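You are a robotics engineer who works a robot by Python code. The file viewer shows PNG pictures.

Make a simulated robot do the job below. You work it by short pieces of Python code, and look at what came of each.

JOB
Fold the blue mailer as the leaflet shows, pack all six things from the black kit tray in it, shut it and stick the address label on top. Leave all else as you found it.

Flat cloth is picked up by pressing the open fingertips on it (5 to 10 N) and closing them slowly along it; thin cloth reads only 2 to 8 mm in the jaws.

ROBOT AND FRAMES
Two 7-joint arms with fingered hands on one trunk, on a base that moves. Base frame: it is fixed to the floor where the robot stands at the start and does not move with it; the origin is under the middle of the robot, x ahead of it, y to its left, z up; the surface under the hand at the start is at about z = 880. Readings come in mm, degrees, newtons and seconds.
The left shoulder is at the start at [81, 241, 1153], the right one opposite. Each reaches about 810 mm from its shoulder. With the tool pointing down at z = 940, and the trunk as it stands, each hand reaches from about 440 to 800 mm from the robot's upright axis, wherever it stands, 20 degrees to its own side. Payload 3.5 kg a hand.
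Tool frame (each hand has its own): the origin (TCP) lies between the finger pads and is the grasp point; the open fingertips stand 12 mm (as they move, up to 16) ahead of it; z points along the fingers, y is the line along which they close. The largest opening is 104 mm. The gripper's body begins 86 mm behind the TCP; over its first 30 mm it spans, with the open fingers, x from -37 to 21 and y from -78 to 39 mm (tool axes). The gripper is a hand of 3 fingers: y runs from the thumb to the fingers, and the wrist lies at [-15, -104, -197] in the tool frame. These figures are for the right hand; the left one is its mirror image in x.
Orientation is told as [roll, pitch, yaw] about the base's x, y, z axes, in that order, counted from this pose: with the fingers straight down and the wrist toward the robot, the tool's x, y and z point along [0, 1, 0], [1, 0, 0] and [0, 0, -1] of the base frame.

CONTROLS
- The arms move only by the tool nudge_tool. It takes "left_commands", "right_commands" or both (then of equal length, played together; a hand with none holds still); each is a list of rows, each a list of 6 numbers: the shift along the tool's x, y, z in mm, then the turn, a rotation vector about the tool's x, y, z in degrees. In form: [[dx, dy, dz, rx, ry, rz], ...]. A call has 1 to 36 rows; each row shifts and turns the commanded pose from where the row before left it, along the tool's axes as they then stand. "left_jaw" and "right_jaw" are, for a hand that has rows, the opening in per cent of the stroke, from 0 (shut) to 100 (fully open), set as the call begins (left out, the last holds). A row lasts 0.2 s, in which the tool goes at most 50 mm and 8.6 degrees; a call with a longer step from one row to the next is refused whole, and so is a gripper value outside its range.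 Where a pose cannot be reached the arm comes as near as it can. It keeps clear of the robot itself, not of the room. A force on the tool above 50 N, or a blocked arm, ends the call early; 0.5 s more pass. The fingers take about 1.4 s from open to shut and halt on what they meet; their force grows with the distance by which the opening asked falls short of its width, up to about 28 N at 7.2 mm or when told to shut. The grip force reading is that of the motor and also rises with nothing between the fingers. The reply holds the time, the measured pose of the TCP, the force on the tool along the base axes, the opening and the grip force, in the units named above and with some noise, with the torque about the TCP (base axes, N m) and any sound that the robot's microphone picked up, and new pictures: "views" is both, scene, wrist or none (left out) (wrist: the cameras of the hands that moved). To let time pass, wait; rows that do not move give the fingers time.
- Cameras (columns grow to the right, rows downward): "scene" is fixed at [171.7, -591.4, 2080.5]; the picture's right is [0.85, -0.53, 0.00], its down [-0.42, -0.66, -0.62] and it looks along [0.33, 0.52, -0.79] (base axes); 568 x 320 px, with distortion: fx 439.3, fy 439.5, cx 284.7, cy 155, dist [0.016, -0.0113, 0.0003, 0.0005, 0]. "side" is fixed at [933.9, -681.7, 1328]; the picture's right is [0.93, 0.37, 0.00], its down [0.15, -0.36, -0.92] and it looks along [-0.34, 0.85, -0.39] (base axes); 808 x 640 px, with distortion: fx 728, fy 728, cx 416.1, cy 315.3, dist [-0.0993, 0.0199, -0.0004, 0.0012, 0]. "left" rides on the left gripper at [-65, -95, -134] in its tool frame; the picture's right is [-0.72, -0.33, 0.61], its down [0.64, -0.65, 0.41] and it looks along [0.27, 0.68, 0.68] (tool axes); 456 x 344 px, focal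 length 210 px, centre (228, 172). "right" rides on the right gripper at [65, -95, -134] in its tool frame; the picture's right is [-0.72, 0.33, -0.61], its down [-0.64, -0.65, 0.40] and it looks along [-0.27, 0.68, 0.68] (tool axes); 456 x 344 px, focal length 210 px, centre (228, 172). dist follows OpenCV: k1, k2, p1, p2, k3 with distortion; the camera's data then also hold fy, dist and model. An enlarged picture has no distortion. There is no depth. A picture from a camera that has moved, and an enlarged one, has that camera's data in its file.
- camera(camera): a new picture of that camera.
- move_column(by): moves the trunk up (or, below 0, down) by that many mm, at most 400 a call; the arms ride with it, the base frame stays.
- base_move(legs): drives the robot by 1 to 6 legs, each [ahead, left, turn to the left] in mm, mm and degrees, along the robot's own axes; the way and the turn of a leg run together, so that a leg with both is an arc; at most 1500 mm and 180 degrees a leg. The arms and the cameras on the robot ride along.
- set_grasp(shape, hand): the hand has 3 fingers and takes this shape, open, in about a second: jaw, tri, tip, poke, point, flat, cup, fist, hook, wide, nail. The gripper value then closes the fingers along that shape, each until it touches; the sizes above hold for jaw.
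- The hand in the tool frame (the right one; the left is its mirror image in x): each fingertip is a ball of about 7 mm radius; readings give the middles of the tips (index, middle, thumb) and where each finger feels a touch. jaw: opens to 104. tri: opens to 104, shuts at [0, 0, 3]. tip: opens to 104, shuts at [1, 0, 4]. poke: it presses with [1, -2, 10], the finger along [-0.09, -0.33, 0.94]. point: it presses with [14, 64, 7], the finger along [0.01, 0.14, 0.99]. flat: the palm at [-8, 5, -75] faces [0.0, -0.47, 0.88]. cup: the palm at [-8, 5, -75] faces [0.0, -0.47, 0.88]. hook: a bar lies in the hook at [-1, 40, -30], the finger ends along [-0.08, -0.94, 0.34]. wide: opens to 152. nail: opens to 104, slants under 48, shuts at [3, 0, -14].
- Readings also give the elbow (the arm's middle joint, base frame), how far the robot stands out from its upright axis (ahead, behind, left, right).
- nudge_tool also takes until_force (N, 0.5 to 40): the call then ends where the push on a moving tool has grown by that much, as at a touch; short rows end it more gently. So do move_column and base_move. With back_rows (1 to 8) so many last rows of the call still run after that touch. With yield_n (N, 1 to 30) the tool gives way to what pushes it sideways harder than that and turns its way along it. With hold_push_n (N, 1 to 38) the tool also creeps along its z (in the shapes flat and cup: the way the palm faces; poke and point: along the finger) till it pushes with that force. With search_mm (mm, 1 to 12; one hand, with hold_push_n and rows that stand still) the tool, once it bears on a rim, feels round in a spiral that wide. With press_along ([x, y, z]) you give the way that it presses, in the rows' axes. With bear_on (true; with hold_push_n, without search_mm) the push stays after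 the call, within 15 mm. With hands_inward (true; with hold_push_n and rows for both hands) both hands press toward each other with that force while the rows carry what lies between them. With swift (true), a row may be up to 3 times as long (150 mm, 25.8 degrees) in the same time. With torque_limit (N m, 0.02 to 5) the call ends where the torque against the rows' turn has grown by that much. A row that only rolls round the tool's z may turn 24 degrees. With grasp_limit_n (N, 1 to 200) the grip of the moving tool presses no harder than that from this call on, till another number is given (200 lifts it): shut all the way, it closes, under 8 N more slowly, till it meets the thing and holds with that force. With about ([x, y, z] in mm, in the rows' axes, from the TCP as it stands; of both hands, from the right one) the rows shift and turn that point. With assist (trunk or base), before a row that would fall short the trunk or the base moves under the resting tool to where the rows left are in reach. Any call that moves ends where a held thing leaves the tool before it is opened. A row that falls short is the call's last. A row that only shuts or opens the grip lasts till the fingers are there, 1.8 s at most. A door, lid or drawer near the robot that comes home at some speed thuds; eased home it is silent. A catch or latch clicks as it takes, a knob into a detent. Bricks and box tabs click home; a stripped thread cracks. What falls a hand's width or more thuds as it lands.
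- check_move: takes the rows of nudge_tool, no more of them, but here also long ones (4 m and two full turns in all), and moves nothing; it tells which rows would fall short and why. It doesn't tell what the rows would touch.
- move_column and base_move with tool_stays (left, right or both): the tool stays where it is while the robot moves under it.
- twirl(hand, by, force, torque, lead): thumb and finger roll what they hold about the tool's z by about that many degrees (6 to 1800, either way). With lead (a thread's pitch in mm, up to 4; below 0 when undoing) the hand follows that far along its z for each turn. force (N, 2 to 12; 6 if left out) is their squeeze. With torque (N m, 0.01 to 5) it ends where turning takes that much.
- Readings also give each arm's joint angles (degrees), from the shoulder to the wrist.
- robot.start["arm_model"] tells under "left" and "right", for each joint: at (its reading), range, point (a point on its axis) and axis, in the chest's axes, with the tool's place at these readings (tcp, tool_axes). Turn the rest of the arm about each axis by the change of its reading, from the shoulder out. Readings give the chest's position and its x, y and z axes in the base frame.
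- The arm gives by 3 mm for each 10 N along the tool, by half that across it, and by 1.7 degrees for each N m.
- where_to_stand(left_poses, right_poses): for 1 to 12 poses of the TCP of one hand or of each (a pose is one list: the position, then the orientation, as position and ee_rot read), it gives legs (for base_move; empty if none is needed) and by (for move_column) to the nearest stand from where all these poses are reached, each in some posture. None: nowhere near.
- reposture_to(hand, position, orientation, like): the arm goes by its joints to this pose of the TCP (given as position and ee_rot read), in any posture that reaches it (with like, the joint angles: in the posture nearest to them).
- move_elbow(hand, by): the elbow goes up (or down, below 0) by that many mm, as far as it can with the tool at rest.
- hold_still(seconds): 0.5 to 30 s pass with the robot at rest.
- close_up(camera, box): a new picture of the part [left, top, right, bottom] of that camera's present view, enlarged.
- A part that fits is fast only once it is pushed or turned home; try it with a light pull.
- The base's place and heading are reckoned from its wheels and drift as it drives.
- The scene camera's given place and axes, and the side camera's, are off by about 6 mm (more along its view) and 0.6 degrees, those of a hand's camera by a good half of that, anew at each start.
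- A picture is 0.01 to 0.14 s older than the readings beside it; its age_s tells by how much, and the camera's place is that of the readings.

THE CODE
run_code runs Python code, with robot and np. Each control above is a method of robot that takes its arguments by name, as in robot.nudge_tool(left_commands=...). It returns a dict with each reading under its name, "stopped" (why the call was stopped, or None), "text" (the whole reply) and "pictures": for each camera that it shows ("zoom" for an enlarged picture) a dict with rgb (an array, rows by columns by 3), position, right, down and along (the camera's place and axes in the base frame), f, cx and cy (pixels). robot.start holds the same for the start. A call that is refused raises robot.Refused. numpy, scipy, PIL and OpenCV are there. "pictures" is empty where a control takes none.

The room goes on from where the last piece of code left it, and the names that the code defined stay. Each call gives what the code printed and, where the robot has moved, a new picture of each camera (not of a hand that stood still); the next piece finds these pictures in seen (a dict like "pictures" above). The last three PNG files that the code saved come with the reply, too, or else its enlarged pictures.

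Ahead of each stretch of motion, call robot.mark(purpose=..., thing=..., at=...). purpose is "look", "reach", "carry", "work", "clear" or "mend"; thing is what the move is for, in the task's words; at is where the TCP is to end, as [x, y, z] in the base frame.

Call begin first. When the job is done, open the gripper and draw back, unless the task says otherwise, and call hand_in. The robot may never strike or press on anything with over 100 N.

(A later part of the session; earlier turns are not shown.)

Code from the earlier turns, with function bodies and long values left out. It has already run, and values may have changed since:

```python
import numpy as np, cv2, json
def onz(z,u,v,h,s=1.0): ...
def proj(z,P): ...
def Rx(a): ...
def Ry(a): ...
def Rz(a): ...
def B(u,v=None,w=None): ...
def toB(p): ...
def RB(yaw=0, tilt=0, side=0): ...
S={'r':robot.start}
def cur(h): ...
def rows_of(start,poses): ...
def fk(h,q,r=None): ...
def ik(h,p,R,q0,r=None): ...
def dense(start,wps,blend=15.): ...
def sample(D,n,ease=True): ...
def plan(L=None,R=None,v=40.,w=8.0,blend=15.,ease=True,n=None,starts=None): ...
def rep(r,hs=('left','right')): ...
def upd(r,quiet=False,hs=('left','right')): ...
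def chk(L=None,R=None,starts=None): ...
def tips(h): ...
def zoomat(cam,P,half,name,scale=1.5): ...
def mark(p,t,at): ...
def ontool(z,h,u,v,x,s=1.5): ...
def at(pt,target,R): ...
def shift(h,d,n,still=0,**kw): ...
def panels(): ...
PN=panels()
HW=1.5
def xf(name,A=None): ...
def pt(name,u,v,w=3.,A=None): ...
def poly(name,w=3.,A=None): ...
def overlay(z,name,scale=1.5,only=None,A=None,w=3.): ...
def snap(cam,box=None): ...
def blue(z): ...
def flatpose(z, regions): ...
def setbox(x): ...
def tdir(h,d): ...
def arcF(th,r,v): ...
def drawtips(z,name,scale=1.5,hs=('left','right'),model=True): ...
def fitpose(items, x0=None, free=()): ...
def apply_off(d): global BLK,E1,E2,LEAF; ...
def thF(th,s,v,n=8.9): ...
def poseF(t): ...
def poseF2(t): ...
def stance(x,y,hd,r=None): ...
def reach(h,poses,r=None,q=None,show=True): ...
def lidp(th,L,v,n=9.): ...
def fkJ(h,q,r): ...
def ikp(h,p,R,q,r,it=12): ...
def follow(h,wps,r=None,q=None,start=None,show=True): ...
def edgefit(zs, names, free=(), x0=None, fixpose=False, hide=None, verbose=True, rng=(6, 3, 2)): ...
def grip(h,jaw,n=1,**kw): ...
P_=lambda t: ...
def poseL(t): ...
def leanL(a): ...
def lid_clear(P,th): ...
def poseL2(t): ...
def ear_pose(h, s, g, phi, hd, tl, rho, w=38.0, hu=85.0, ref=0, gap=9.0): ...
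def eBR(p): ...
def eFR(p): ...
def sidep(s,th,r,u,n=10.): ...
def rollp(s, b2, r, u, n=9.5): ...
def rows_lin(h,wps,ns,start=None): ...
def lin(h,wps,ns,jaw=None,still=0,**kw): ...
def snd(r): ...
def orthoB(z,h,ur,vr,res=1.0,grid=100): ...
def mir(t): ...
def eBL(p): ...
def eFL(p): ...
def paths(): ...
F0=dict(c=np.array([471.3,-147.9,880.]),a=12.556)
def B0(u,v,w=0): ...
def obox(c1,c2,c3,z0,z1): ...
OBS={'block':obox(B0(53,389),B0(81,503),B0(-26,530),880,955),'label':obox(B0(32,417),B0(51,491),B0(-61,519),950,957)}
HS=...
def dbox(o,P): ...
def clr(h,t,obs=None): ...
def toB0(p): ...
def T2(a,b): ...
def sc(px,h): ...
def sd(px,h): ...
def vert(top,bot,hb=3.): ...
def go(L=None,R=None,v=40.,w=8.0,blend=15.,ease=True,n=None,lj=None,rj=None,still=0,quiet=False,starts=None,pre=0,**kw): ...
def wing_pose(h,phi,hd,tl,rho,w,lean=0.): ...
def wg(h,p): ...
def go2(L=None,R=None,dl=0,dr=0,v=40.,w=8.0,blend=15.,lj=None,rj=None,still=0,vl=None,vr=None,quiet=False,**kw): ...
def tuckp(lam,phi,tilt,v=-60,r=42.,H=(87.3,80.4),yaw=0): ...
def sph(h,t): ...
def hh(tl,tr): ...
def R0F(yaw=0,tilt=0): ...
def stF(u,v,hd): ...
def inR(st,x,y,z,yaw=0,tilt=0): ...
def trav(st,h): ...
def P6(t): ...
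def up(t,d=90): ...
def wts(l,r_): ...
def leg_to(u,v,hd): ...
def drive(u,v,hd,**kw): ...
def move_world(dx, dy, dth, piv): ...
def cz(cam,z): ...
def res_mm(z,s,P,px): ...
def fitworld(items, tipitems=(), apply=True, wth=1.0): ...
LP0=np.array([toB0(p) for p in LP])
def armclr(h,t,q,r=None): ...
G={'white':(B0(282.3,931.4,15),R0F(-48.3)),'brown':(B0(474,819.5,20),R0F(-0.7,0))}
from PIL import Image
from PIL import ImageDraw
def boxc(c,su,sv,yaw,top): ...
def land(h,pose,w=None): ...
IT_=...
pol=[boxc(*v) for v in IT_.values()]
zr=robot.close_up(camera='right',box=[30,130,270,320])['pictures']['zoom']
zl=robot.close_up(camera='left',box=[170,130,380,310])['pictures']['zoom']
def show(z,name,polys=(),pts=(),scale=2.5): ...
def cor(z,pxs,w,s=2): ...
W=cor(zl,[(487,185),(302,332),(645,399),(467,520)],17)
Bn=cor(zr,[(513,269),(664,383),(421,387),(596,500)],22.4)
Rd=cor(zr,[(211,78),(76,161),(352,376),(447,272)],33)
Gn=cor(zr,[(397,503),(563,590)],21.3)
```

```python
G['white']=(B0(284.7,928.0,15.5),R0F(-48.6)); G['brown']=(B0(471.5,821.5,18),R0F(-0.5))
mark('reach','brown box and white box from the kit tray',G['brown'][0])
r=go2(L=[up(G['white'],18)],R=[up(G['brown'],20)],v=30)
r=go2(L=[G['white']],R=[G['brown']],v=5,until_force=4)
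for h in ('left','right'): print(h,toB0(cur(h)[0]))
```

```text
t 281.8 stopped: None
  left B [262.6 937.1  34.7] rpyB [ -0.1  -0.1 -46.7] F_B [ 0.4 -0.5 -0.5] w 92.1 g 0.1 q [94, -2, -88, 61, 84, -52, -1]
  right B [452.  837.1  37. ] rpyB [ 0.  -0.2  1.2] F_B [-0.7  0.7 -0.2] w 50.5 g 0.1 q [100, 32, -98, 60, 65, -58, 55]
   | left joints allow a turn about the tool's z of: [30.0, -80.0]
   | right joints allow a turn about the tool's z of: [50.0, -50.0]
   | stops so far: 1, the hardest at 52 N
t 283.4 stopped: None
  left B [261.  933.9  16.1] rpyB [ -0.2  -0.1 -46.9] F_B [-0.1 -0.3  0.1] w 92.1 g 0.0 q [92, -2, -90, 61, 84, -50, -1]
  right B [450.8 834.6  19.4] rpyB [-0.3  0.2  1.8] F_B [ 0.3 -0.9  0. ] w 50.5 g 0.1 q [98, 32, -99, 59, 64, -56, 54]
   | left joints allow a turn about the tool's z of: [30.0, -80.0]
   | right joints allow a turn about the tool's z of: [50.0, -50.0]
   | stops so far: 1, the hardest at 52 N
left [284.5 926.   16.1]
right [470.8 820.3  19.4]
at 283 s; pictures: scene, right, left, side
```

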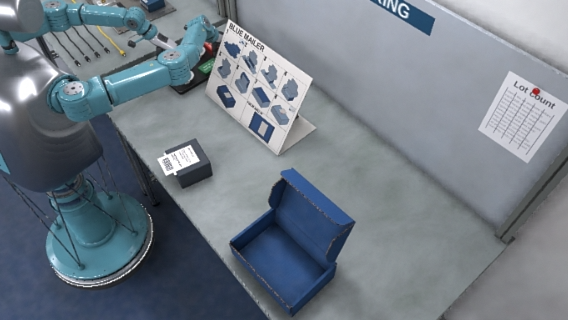

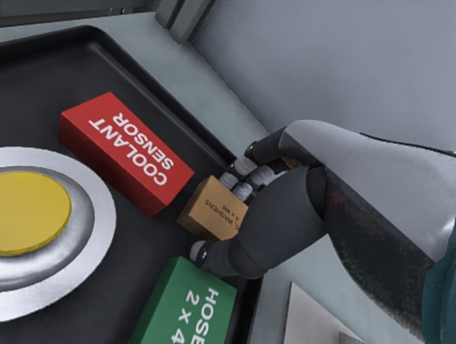

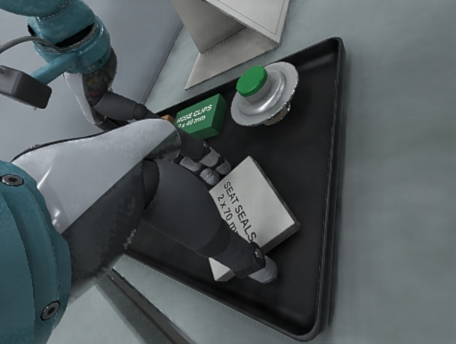

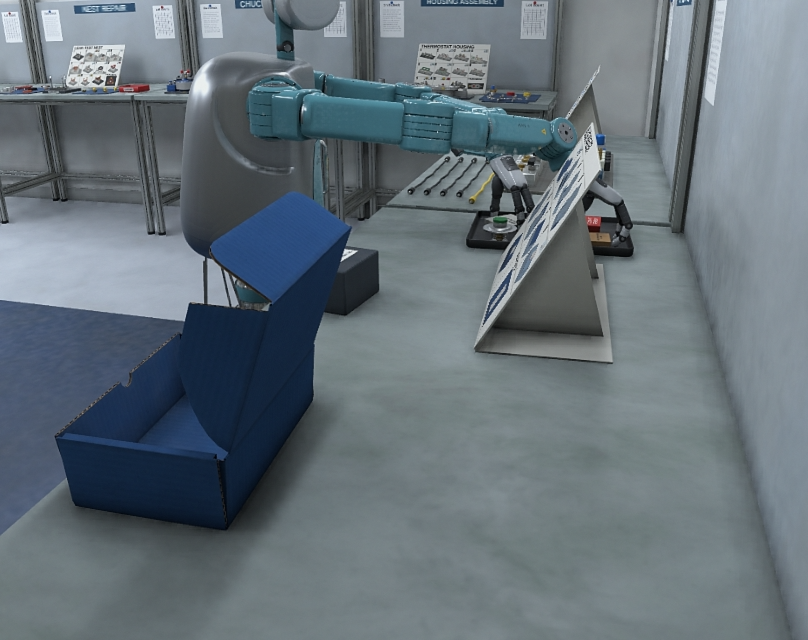

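```python
Z=[[0.]*6]
r=upd(robot.nudge_tool(left_commands=Z,right_commands=Z,left_jaw=0,right_jaw=0,grasp_limit_n=14))
print(r['text'])
```

```text
t 285.1 stopped: None
  left B [261.1 933.9  16.2] rpyB [ -0.2  -0.1 -46.9] F_B [ 1.2 -0.1  0.3] w 72.0 g 13.8 q [92, -2, -90, 61, 84, -50, -1]
  right B [450.8 834.6  19.6] rpyB [-0.3  0.2  1.8] F_B [ 0.7  0.3 -0.1] w 37.3 g 13.6 q [98, 32, -99, 59, 64, -56, 54]
   | left_mean force: [-0.03, -0.04, -0.11]
   | left_touch: [[-5.5, 35.6, 4.0], [10.5, 35.3, 4.1], [-0.7, -39.9, 2.5]]
   | right_mean force: [-0.03, 0.03, 0.27]
   | right_touch: [[5.9, 20.8, 3.4], [-11.0, 19.6, 4.7], [-0.4, -20.8, 3.2]]
   | left joints allow a turn about the tool's z of: [30.0, -80.0]
   | right joints allow a turn about the tool's z of: [50.0, -50.0]
   | stops so far: 1, the hardest at 52 N
time: 285.1
left_position: [567.6, 823.0, 896.2]
left_ee_rot: [-0.2, -0.1, -38.2]
left_contact_force: [1.2, 0.1, 0.3]
left_mean force: [-0.03, -0.04, -0.11]
left_moment: [0.0, -0.03, 0.02]
left_gripper_width: 72.0
left_grasp_force: 13.8
left_shape: wide
left_fingertips: [[-6.9, 39.5, 4.0], [10.8, 41.4, 3.9], [-0.2, -44.6, 3.4]]
left_touch: [[-5.5, 35.6, 4.0], [10.5, 35.3, 4.1], [-0.7, -39.9, 2.5]]
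left_joint angles: [92.5, -2.3, -89.9, 61.0, 84.0, -49.6, -1.0]
left_elbow: [258.1, 1045.0, 1110.0]
right_position: [770.2, 753.6, 899.6]
right_ee_rot: [-0.3, 0.2, 10.5]
right_contact_force: [0.6, 0.4, -0.1]
right_mean force: [-0.03, 0.03, 0.27]
right_moment: [0.0, 0.01, -0.02]
right_gripper_width: 37.3
right_grasp_force: 13.6
right_shape: jaw
right_fingertips: [[6.1, 25.1, 4.0], [-10.3, 24.2, 3.8], [0.2, -25.1, 2.5]]
right_touch: [[5.9, 20.8, 3.4], [-11.0, 19.6, 4.7], [-0.4, -20.8, 3.2]]
right_joint angles: [98.1, 31.8, -98.6, 59.4, 63.9, -56.3, 54.2]
right_elbow: [485.6, 520.1, 1137.8]
left joints allow a turn about the tool's z of: [30.0, -80.0]
right joints allow a turn about the tool's z of: [50.0, -50.0]
trunk travel left (down, up): [-248.0, 506.0]
robot x, y, heading: [1.9, 699.9, 26.3]
stands out: [773.0, 240.0, 295.0, 442.0]
chest position: [58.0, 728.7, 1154.8]
chest axes: [[0.8848, 0.433, -0.1723], [-0.4396, 0.8982, 0.0], [0.1548, 0.0757, 0.985]]
stops so far: 1, the hardest at 52 N
at 285 s; pictures: scene, right, left, side
```

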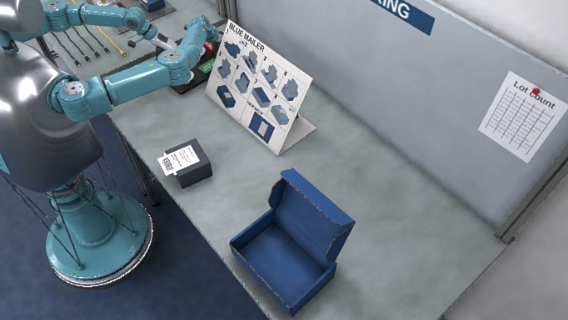

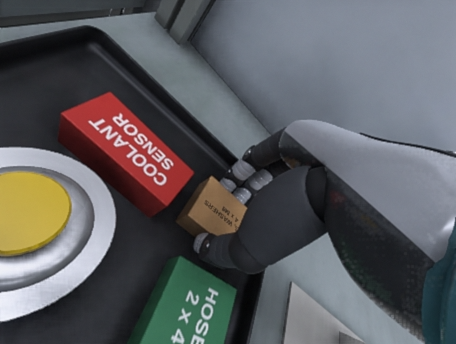

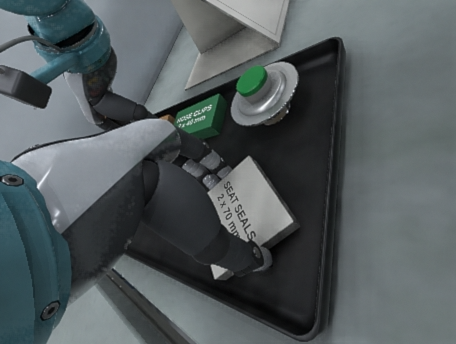

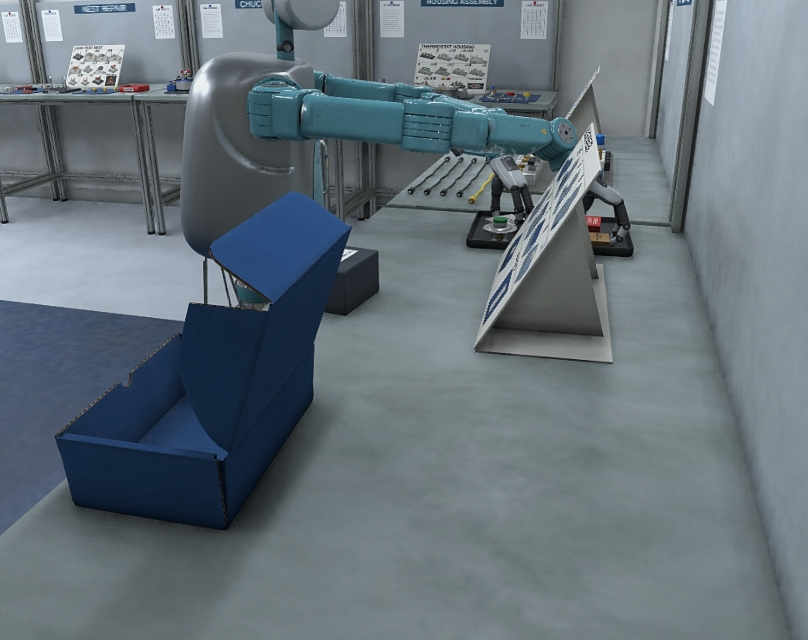

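```python
print(HS)
print({k:(np.round(toB0(o['c'])),{kk:vv for kk,vv in o.items() if kk!='c'}) for k,o in OBS.items()})
```

```text
[[ -10.  -50. -135.   40.]
 [ -15. -104. -197.   50.]
 [  -5.   10.  -85.   28.]
 [  -3.   35.  -65.   24.]
 [  65.  -95. -134.   22.]
 [  15.  -20.  -85.   20.]
 [ -12.  -78. -165.   38.]]
{'block': (array([ 13., 459.,  38.]), {'a': np.float64(86.87031047632931), 'h': array([58.7, 55.2, 37.5])}), 'label': (array([-14., 468.,  74.]), {'a': np.float64(86.26977456555761), 'h': array([38.2, 57.7,  3.5])})}
at 285 s; pictures: none, as the robot has not moved
```

```python
from matplotlib.path import Path as MP
```

```text
Traceback (most recent call last):
  File "code146", line 2, in <module>
    from matplotlib.path import Path as MP
ModuleNotFoundError: No module named 'matplotlib'
at 285 s; pictures: none, as the robot has not moved
```

```python
for k,v in PN.items(): print(k,v[0],v[1],v[2],np.round(v[3]).tolist() if k in('lid','tuck','wL','wR','front','back','oL','iL','bL','base') else '')
print(HW)
for k in ['lid','tuck','wL','wR','front','back','oL','iL','oR','iR']: print(k,np.round(poly(k,3.)).astype(int).tolist())
```

```text
base None None None [[-82.0, -124.0], [82.0, -124.0], [82.0, 124.0], [-82.0, 124.0]]
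front base (-82.5, 0) (0, 1, 0) [[-82.0, -123.0], [-159.0, -123.0], [-159.0, -12.0], [-150.0, -7.0], [-150.0, 7.0], [-159.0, 12.0], [-159.0, 123.0], [-82.0, 123.0]]
back base (82.5, 0) (0, -1, 0) [[82.0, -123.0], [162.0, -123.0], [162.0, 123.0], [82.0, 123.0]]
lid back (161.5, 0) (0, -1, 0) [[162.0, -115.0], [320.0, -115.0], [320.0, 115.0], [162.0, 115.0]]
tuck lid (320, 0) (0, -1, 0) [[320, -111], [372, -111], [385, -105], [390, -92], [390, 92], [385, 105], [372, 111], [320, 111]]
eFL front (0, 122.5) (1, 0, 0) 
eBL back (0, 122.5) (1, 0, 0) 
wL lid (0, 115) (1, 0, 0) [[164.0, 115.0], [168.0, 129.0], [180.0, 147.0], [200.0, 166.0], [230.0, 184.0], [288.0, 184.0], [311.0, 115.0]]
oL base (0, 124.5) (1, 0, 0) [[-83.0, 124.0], [-83.0, 204.0], [83.0, 204.0], [83.0, 124.0]]
bL oL (0, 204) (1, 0, 0) [[-77, 204], [-76, 212], [76, 212], [77, 204]]
iL bL (0, 212) (1, 0, 0) [[-76.0, 212.0], [-75.0, 287.0], [-59.0, 287.0], [-57.0, 291.0], [-29.0, 291.0], [-27.0, 287.0], [27.0, 287.0], [29.0, 291.0], [57.0, 291.0], [59.0, 287.0], [75.0, 287.0], [76.0, 212.0]]
eFR front (0, -122.5) (-1, 0, 0) 
eBR back (0, -122.5) (-1, 0, 0) 
wR lid (0, -115) (-1, 0, 0) [[164.0, -115.0], [168.0, -129.0], [180.0, -147.0], [200.0, -166.0], [230.0, -184.0], [288.0, -184.0], [311.0, -115.0]]
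oR base (0, -124.5) (-1, 0, 0) 
bR oR (0, -204) (-1, 0, 0) 
iR bR (0, -212) (-1, 0, 0) 
1.5
lid [[86, -115, 81], [143, -115, 229], [143, 115, 229], [86, 115, 81]]
tuck [[143, -111, 227], [101, -111, 257], [90, -105, 264], [86, -92, 267], [86, 92, 267], [90, 105, 264], [101, 111, 257], [143, 111, 227]]
wL [[88, 114, 83], [77, 113, 91], [64, 112, 109], [54, 110, 135], [47, 109, 168], [68, 109, 223], [141, 114, 220]]
wR [[88, -114, 83], [77, -113, 91], [64, -112, 109], [54, -111, 135], [47, -110, 169], [68, -110, 223], [141, -114, 220]]
front [[-81, -123, 2], [-88, -123, 78], [-88, -11, 78], [-87, -7, 69], [-87, 7, 69], [-88, 11, 78], [-88, 123, 78], [-81, 123, 2]]
back [[81, -123, 2], [86, -123, 80], [86, 123, 80], [81, 123, 2]]
oL [[-83, 123, 2], [-83, 123, 81], [83, 123, 81], [83, 123, 2]]
iL [[-76, 118, 81], [-75, 118, 6], [-59, 118, 6], [-57, 118, 2], [-29, 118, 2], [-27, 118, 6], [27, 118, 6], [29, 118, 2], [57, 118, 2], [59, 118, 6], [75, 118, 6], [76, 118, 81]]
oR [[-83, -123, 2], [-83, -123, 81], [83, -123, 81], [83, -123, 2]]
iR [[-76, -118, 81], [-75, -118, 6], [-59, -118, 6], [-57, -118, 2], [-29, -118, 2], [-27, -118, 6], [27, -118, 6], [29, -118, 2], [57, -118, 2], [59, -118, 6], [75, -118, 6], [76, -118, 81]]
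at 285 s; pictures: none, as the robot has not moved
```

```python
def cloud(A=None,names=('lid','tuck','wL','wR','front','back','oL','iL','oR','iR','bL','bR'),st=6.):
    out=[];lab=[]
    for k in names:
        pg=np.array(PN[k][3],np.float32); lo,hi=pg.min(0),pg.max(0)
        g=[(a,b) for a in np.linspace(lo[0],hi[0],int((hi[0]-lo[0])/st)+2) for b in np.linspace(lo[1],hi[1],int((hi[1]-lo[1])/st)+2) if cv2.pointPolygonTest(pg,(float(a),float(b)),True)>=-0.5]
        R,t=xf(k,A); out.append(np.c_[np.array(g),np.full(len(g),1.5)]@R.T+t); lab+=[k]*len(g)
    return np.concatenate(out),np.array(lab)
CL,CLab=cloud()
def hsph(h,t,o=40):
    y=o/2+7.4; m=-1 if h=='left' else 1
    f=[(x,yy,zz,rr) for x in(6,-11) for yy,zz,rr in((y,3.5,7.5),(y*0.75+16,-14,9),(y*0.5+31,-32,10.5),(y*0.3+38,-48,11))]
    f+=[(0,-y,3,7.5),(0,-(y*0.8+10),-15,10),(0,-(y*0.55+20),-38,13),(0,-(y*0.3+30),-65,18),(-3,-42,-95,24)]
    A_=np.r_[HS,np.array(f,float)]; return t[0]+(A_[:,:3]*[m,1,1])@t[1].T,A_[:,3]
def bclr(h,t,o=40,C=None):
    C_,lab=C or (CL,CLab); P,rr=hsph(h,t,o); D=np.linalg.norm(toB(P)[:,None]-C_[None],axis=2)-rr[:,None]-1.5
    i=np.unravel_index(D.argmin(),D.shape); return int(D.min()),str(lab[i[1]]),int(i[0])
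def sweep(frm,to,rel,o={'left':75,'right':40},n=24):
    # frm,to: F0 stances; rel: {hand:(x,y,z,yaw,tilt)}
    th=to[2]-frm[2]; d=np.r_[np.array(to[:2])-frm[:2],0]@Rz(frm[2]+th/2); k=1 if abs(th)<1e-3 else np.radians(th/2)/np.sin(np.radians(th/2)); d*=k
    p=np.r_[frm[:2],0.].astype(float); best={}
    for i in range(n+1):
        hd=frm[2]+th*i/n; st=stF(p[0],p[1],hd)
        for h,x in rel.items():
            t=inR(st,*x); c=bclr(h,t,o[h]); c2=clr(h,t)[0]['block']; P,rr=hsph(h,t,o[h]); L_=F0['c']+LP0@Rz(F0['a']).T
            c3=int((np.linalg.norm(P[:,None]-L_[None],axis=2).min(1)-rr).min())
            for nm,val in(('box',c[0]),('block',c2),('leaf',c3)):
                if val<best.get((h,nm),(1e9,))[0]: best[(h,nm)]=(val,i)
        best[('base','u')]=max(best.get(('base','u'),-1e9),p[0])
        p=p+Rz(frm[2]+th*(i+0.5)/n)@d/n
    return best
def here():
    bx,by,bh=S['r']['robot x, y, heading']; return np.r_[toB0([bx,by,880])[:2],bh-F0['a']]
print(here())
for P_ in [(-560,60,-3),(-560,20,-3),(-530,40,-3)]:
    rel={'left':(450,135,1030,0,0),'right':(450,-135,1030,0,0)}
    print(P_,sweep(here(),np.array(P_,float),rel))
    st=stF(*P_)
    tl=inR(S['r'],*rel['left']); tr=inR(S['r'],*rel['right'])
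    ql,_=follow('left',[up(cur('left'),60),tl],show=False); qr,_=follow('right',[up(cur('right'),70),tr],show=False)
    follow('left',[(B([3,64,125]),RB()),(B([3,64,15]),RB())],r=st,q=ql)
    follow('right',[(B([-22,-70,125]),RB()),(B([-22,-70,18]),RB())],r=st,q=qr)
print(hh(tl,tr)); follow('left',[up(cur('left'),60),tl]); follow('right',[up(cur('right'),70),tr])
print(bclr('left',(B([3,64,15]),RB()),75),bclr('left',(B([3,64,15]),RB()),88),bclr('left',(B([3,64,125]),RB()),88),bclr('right',(B([-22,-70,18]),RB()),50))
```

```text
[-294.1  909.8   15.6]
(-560, 60, -3) {('left', 'box'): (65, 24), ('left', 'block'): (115, 16), ('left', 'leaf'): (220, 10), ('right', 'box'): (14, 18), ('right', 'block'): (124, 12), ('right', 'leaf'): (152, 4), ('base', 'u'): np.float64(-294.14008590491113)}
   left [112, 20, -95, 100, 64, -82, 84] err 0.0 margin 17 elbowB [-177.  349.  332.]
   left [101, 19, -102, 99, 51, -76, 90] err 0.0 margin 35 elbowB [-169.  345.  269.]
   right [113, 33, -95, 112, 64, -80, 81] err 0.0 margin 18 elbowB [-218. -350.  328.]
   right [100, 33, -101, 112, 48, -75, 87] err 0.0 margin 31 elbowB [-210. -347.  268.]
(-560, 20, -3) {('left', 'box'): (56, 24), ('left', 'block'): (115, 16), ('left', 'leaf'): (217, 9), ('right', 'box'): (5, 18), ('right', 'block'): (127, 10), ('right', 'leaf'): (151, 3), ('base', 'u'): np.float64(-294.14008590491113)}
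   left [112, 27, -95, 105, 64, -81, 82] err 0.0 margin 18 elbowB [-186.  346.  328.]
   left [100, 27, -101, 105, 49, -75, 88] err 0.0 margin 35 elbowB [-179.  343.  266.]
   right [113, 26, -96, 109, 64, -81, 84] err 0.0 margin 17 elbowB [-201. -355.  333.]
   right [101, 25, -102, 109, 49, -76, 91] err 0.0 margin 34 elbowB [-192. -351.  272.]
(-530, 40, -3) {('left', 'box'): (58, 24), ('left', 'block'): (115, 16), ('left', 'leaf'): (208, 10), ('right', 'box'): (-4, 18), ('right', 'block'): (131, 10), ('right', 'leaf'): (147, 4), ('base', 'u'): np.float64(-294.14008590491113)}
   left [114, 25, -96, 109, 65, -84, 88] err 0.0 margin 17 elbowB [-154.  354.  336.]
   left [101, 24, -103, 109, 49, -79, 95] err 0.0 margin 33 elbowB [-145.  349.  272.]
   right [114, 31, -96, 118, 65, -83, 88] err 0.0 margin 16 elbowB [-184. -359.  336.]
   right [102, 30, -103, 117, 48, -78, 94] err 0.0 margin 25 elbowB [-174. -355.  273.]
(96, (np.int64(4), np.int64(4)))
   left [98, -2, -87, 62, 87, -55, 0] err 0.0 margin 21 elbowB [ -11. 1203.  264.]
   left [118, 44, -92, 132, 70, -88, 90] err 0.0 margin 12 elbowB [-150. 1400.  345.]
   right [105, 33, -96, 61, 68, -63, 50] err 0.0 margin 50 elbowB [131. 640. 291.]
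   right [119, 44, -93, 132, 70, -87, 89] err 0.0 margin 12 elbowB [105. 583. 347.]
(16, 'back', 9) (13, 'back', 9) (21, 'wL', 3) (8, 'front', 18)
at 285 s; pictures: none, as the robot has not moved
```

```python
for P_ in [(-620,60,-3),(-620,80,-6),(-640,60,0)]:
    rel={'left':(465,130,1020,0,0),'right':(455,-130,1020,0,0)}
    print(P_,sweep(here(),np.array(P_,float),rel))
    st=stF(*P_)
    tl=inR(S['r'],*rel['left']); tr=inR(S['r'],*rel['right'])
    ql,_=follow('left',[up(cur('left'),60),tl],show=False); qr,_=follow('right',[up(cur('right'),70),tr],show=False)
    follow('left',[(B([3,64,125]),RB()),(B([3,64,15]),RB())],r=st,q=ql)
    follow('right',[(B([-22,-70,125]),RB()),(B([-22,-70,18]),RB())],r=st,q=qr)
    a=inR(st,*rel['left']); b=inR(st,*rel['right']); print(toB(a[0]),toB(b[0]),hh((B([3,64,125]),RB()),b),hh(a,(B([-22,-70,125]),RB())))
print(hh(tl,tr)); follow('left',[up(cur('left'),60),tl]); follow('right',[up(cur('right'),70),tr])
```

```text
(-620, 60, -3) {('left', 'box'): (55, 24), ('left', 'block'): (105, 16), ('left', 'leaf'): (222, 9), ('right', 'box'): (45, 18), ('right', 'block'): (108, 12), ('right', 'leaf'): (153, 3), ('base', 'u'): np.float64(-294.14008590491113)}
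   left [110, 16, -94, 84, 64, -77, 73] err 0.0 margin 20 elbowB [-230.  327.  320.]
   left [99, 16, -99, 83, 53, -70, 79] err 0.0 margin 39 elbowB [-226.  325.  260.]
   right [111, 29, -95, 97, 65, -76, 71] err 0.0 margin 19 elbowB [-264. -329.  320.]
   right [99, 28, -99, 96, 52, -69, 77] err 0.0 margin 41 elbowB [-259. -327.  263.]
[-146.1  159.1  140. ] [-160.8 -100.7  140. ] (75, (np.int64(4), np.int64(2))) (117, (np.int64(4), np.int64(4)))
(-620, 80, -6) {('left', 'box'): (51, 24), ('left', 'block'): (105, 16), ('left', 'leaf'): (214, 9), ('right', 'box'): (45, 18), ('right', 'block'): (108, 12), ('right', 'leaf'): (150, 4), ('base', 'u'): np.float64(-294.14008590491113)}
   left [110, 17, -95, 85, 64, -78, 75] err 0.0 margin 21 elbowB [-218.  334.  321.]
   left [99, 17, -100, 85, 53, -71, 82] err 0.0 margin 38 elbowB [-213.  331.  261.]
   right [110, 27, -94, 94, 65, -74, 67] err 0.0 margin 18 elbowB [-281. -319.  319.]
   right [99, 27, -99, 94, 53, -67, 74] err 0.0 margin 43 elbowB [-276. -317.  261.]
[-141.1  154.4  140. ] [-169.4 -104.2  140. ] (82, (np.int64(4), np.int64(3))) (114, (np.int64(5), np.int64(4)))
(-640, 60, 0) {('left', 'box'): (80, 24), ('left', 'block'): (105, 16), ('left', 'leaf'): (238, 9), ('right', 'box'): (46, 19), ('right', 'block'): (106, 11), ('right', 'leaf'): (158, 3), ('base', 'u'): np.float64(-294.14008590491113)}
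   left [109, 9, -94, 73, 65, -74, 66] err 0.0 margin 20 elbowB [-260.  310.  315.]
   left [98, 9, -98, 72, 55, -66, 72] err 0.0 margin 32 elbowB [-257.  308.  256.]
   right [110, 31, -95, 95, 65, -75, 69] err 0.0 margin 18 elbowB [-271. -325.  318.]
   right [99, 31, -99, 95, 52, -68, 76] err 0.0 margin 42 elbowB [-267. -323.  263.]
[-173.1  182.7  140. ] [-174.2  -77.5  140. ] (60, (np.int64(4), np.int64(3))) (147, (np.int64(4), np.int64(4)))
(86, (np.int64(4), np.int64(4)))
   left [98, -2, -87, 62, 87, -55, 0] err 0.0 margin 21 elbowB [ -11. 1203.  264.]
   left [116, 42, -93, 129, 67, -87, 88] err 0.0 margin 15 elbowB [-141. 1396.  337.]
   right [105, 33, -96, 61, 68, -63, 50] err 0.0 margin 50 elbowB [131. 640. 291.]
   right [117, 42, -94, 131, 68, -87, 90] err 0.0 margin 13 elbowB [109. 590. 341.]
at 285 s; pictures: none, as the robot has not moved
```

```python
PB=(-620,60,-3); REL={'left':(465,130,1020,0,0),'right':(455,-130,1020,0,0)}
mark('carry','brown box and white box to the mailer',B([3,64,15]))
tl=inR(S['r'],*REL['left']); tr=inR(S['r'],*REL['right'])
r=go2(L=[up(cur('left'),75),tl],R=[up(cur('right'),95),tr],v=36,blend=35)
```

```text
t 288.8 stopped: None
  left B [  86.4 1159.7  139.6] rpyB [ 0.4 -0.1 18. ] F_B [-0.1 -0.4 -0.1] w 72.2 g 14.3 q [115, 42, -92, 130, 66, -88, 89]
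  right B [155.7 910.7 139.6] rpyB [ 0.3 -0.1 17.5] F_B [-0.6  0.5 -0.7] w 36.8 g 14.3 q [116, 42, -93, 131, 67, -88, 90]
   | left_touch: [[-5.8, 34.6, 4.7], [11.3, 35.6, 4.1], [-0.2, -40.3, 2.6]]
   | right_touch: [[6.6, 21.0, 4.5], [-11.3, 19.6, 4.1], [0.7, -20.7, 2.9]]
   | left joints allow a turn about the tool's z of: [230.0, -130.0]
   | right joints allow a turn about the tool's z of: [130.0, -240.0]
   | stops so far: 1, the hardest at 52 N
at 289 s; pictures: scene, right, left, side
```

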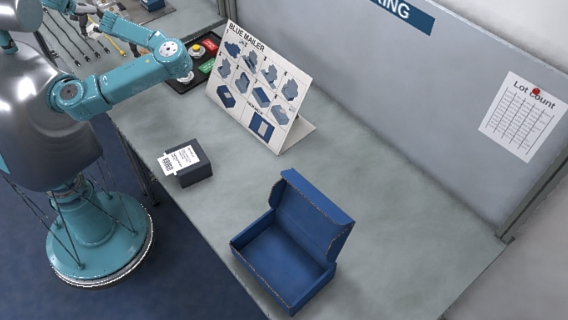

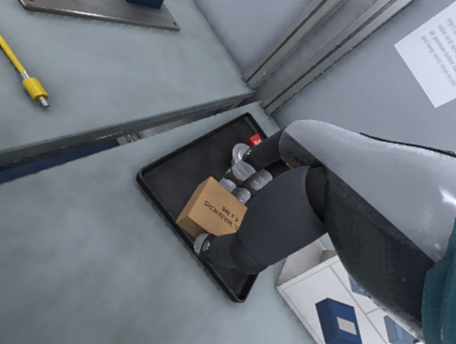

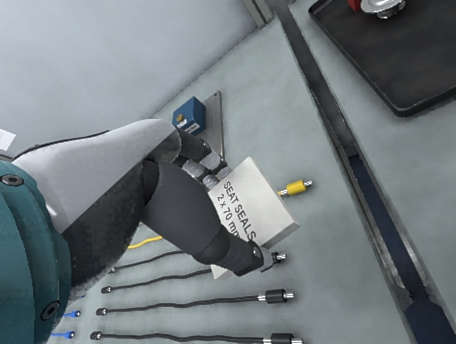

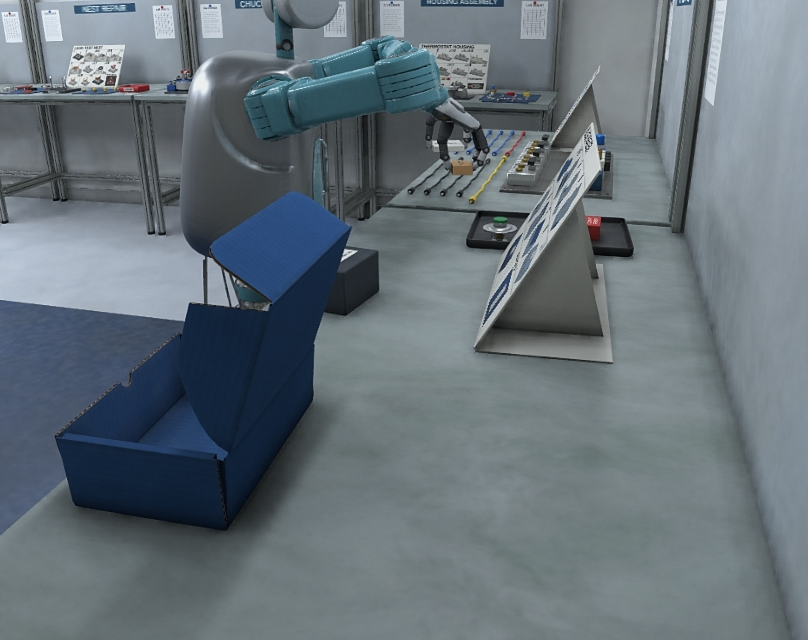

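```python
r=drive(*PB)
for h in('left','right'): print(h,toB(cur(h)[0]),r[h+'_gripper_width'])
zs=zoomat('side',(cur('left')[0]+cur('right')[0])/2,190,'zs.png',1.5); drawtips(zs,'zs.png',1.5)
zl=cz('left',robot.camera(camera='left')['pictures']['left']); overlay(zl,'zl.png',2.5)
zr=cz('right',robot.camera(camera='right')['pictures']['right']); overlay(zr,'zr.png',2.5)
```

```text
t 294.1 leg [-419. -812.  -19.] -> [-616.   39.] -4.1 stopped None []
left [-144.7  128.5  139.5] 72.2
right [-161.7 -128.3  141.2] 36.8
at 294 s; pictures: scene, right, left, side, zs.png, zl.png, zr.png
```

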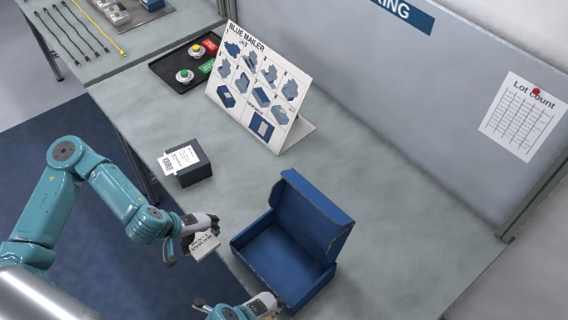

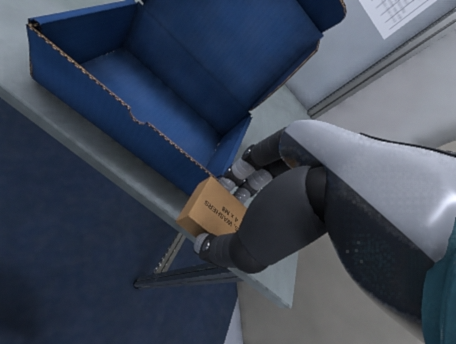

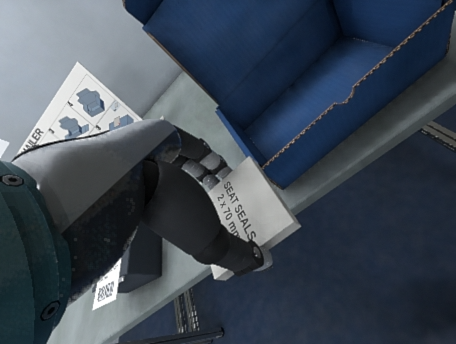

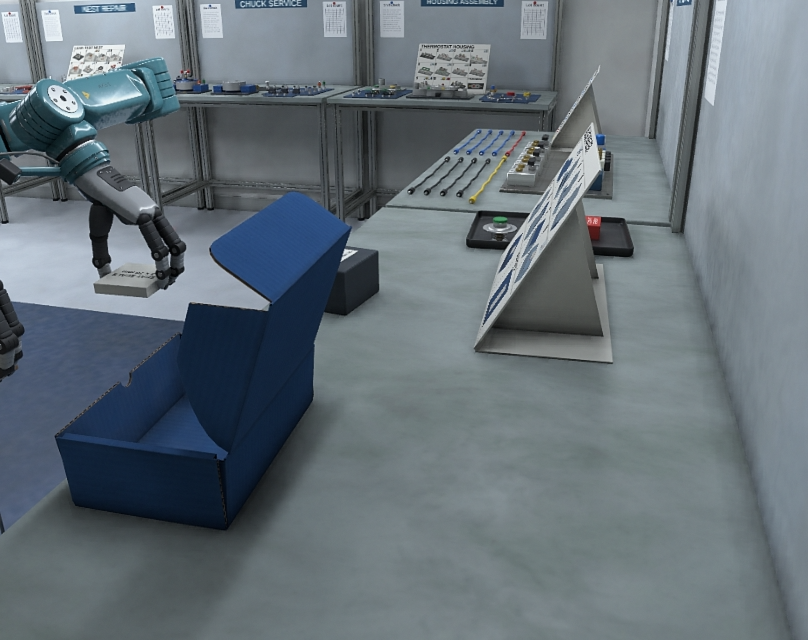

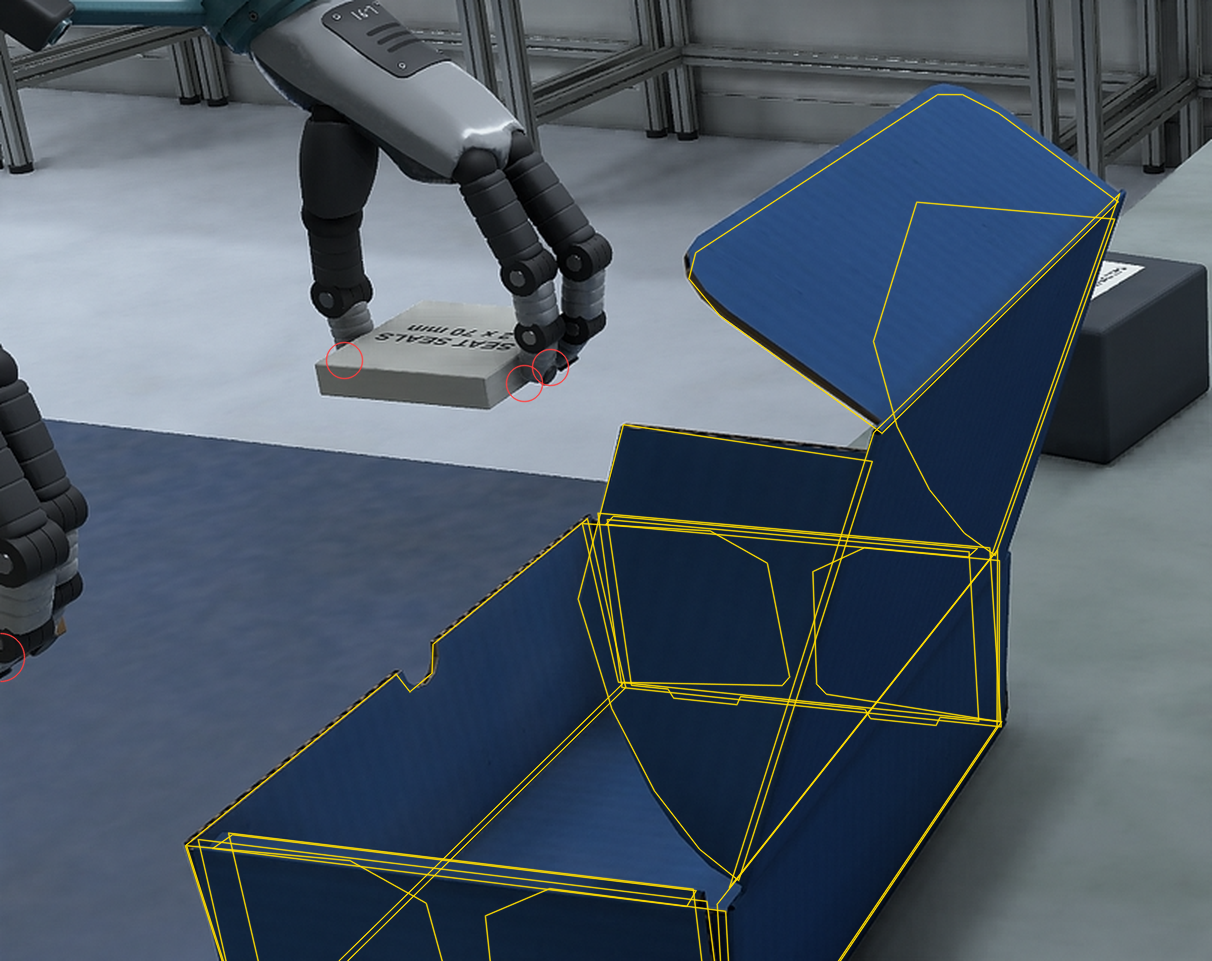

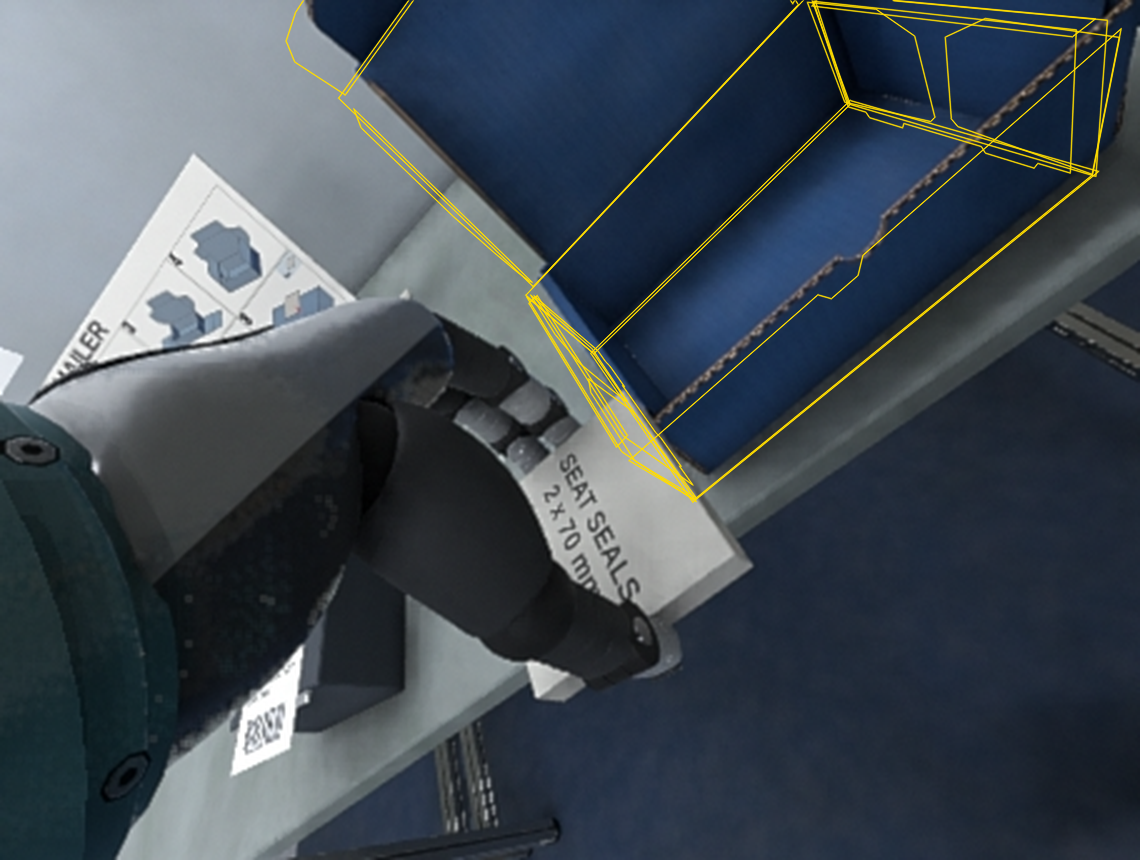

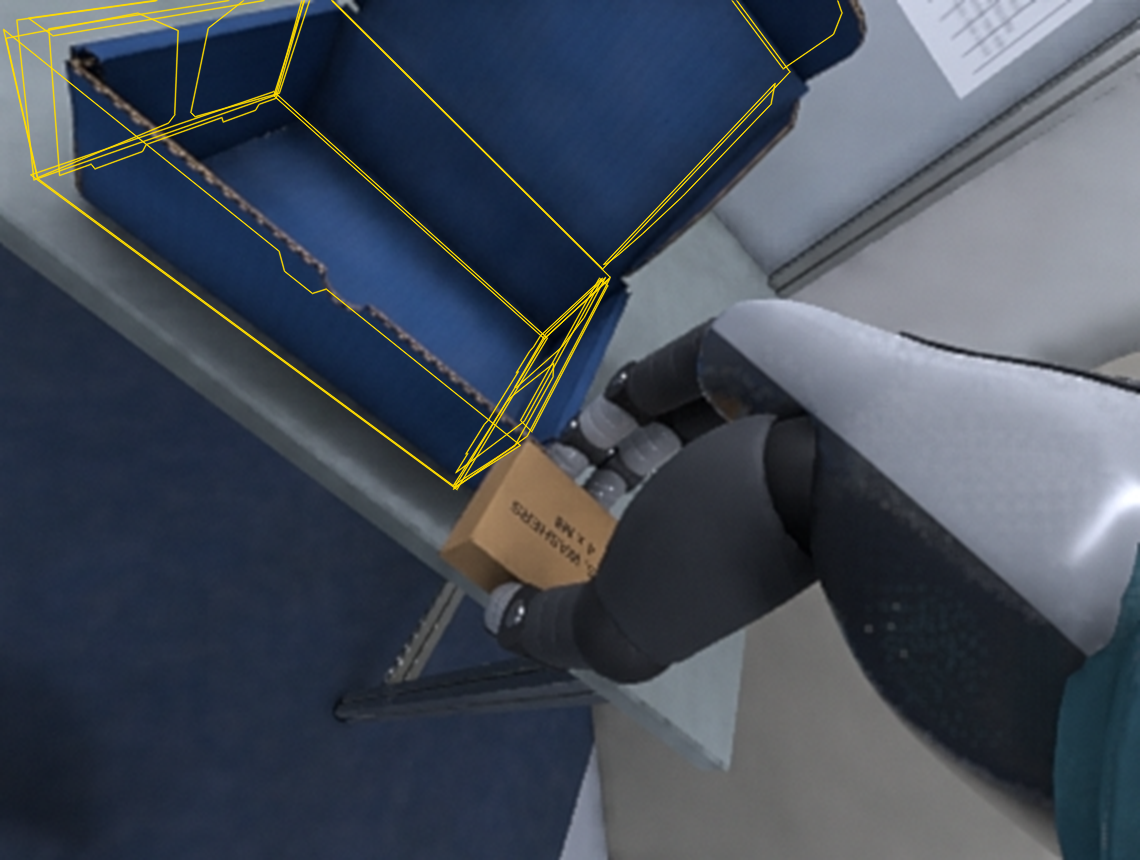

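```python
BP={'nL':pt('front',-159,11.5,1.5),'nR':pt('front',-159,-11.5,1.5),'ftL':pt('front',-159,123,0),'ftR':pt('front',-159,-123,0),
    'fbL':np.array([-84,125,1.]),'fbR':np.array([-84,-125,1.]),'btL':np.array([84,126,81.]),'btR':np.array([84,-126,81.])}
def fitbox(lst,**kw): return fitworld([(z,2.5,B(BP[k]),np.array(px,float)) for z,k,px in lst],**kw)
fitbox([(zl,'nL',(836,259)),(zl,'nR',(882,217)),(zl,'fbL',(709,474)),(zr,'ftL',(69,61)),(zr,'nL',(323,268)),(zr,'nR',(373,309)),(zr,'fbL',(78,185)),(zr,'btR',(630,293))])
overlay(zl,'zl.png',2.5); overlay(zr,'zr.png',2.5)
zs=zoomat('side',(cur('left')[0]+cur('right')[0])/2,190,'zs.png',1.5); drawtips(zs,'zs.png',1.5)
for h in('left','right'): print(h,toB(cur(h)[0]))
print(here())
```

```text
drift [ 12.2 -14.6  -0.5] res [-0.2  0.3 -0.4  1.1 -1.7  0.8 -0.4  0.7  0.1  0.5 -2.8 -1.8  2.1  5.1  1.6 -1.1 -0.4]
left [-155.5  144.   139.5]
right [-170.4 -112.9  141.2]
[-625.7   51.1   -3.6]
at 294 s; pictures: zl.png, zr.png, zs.png
```

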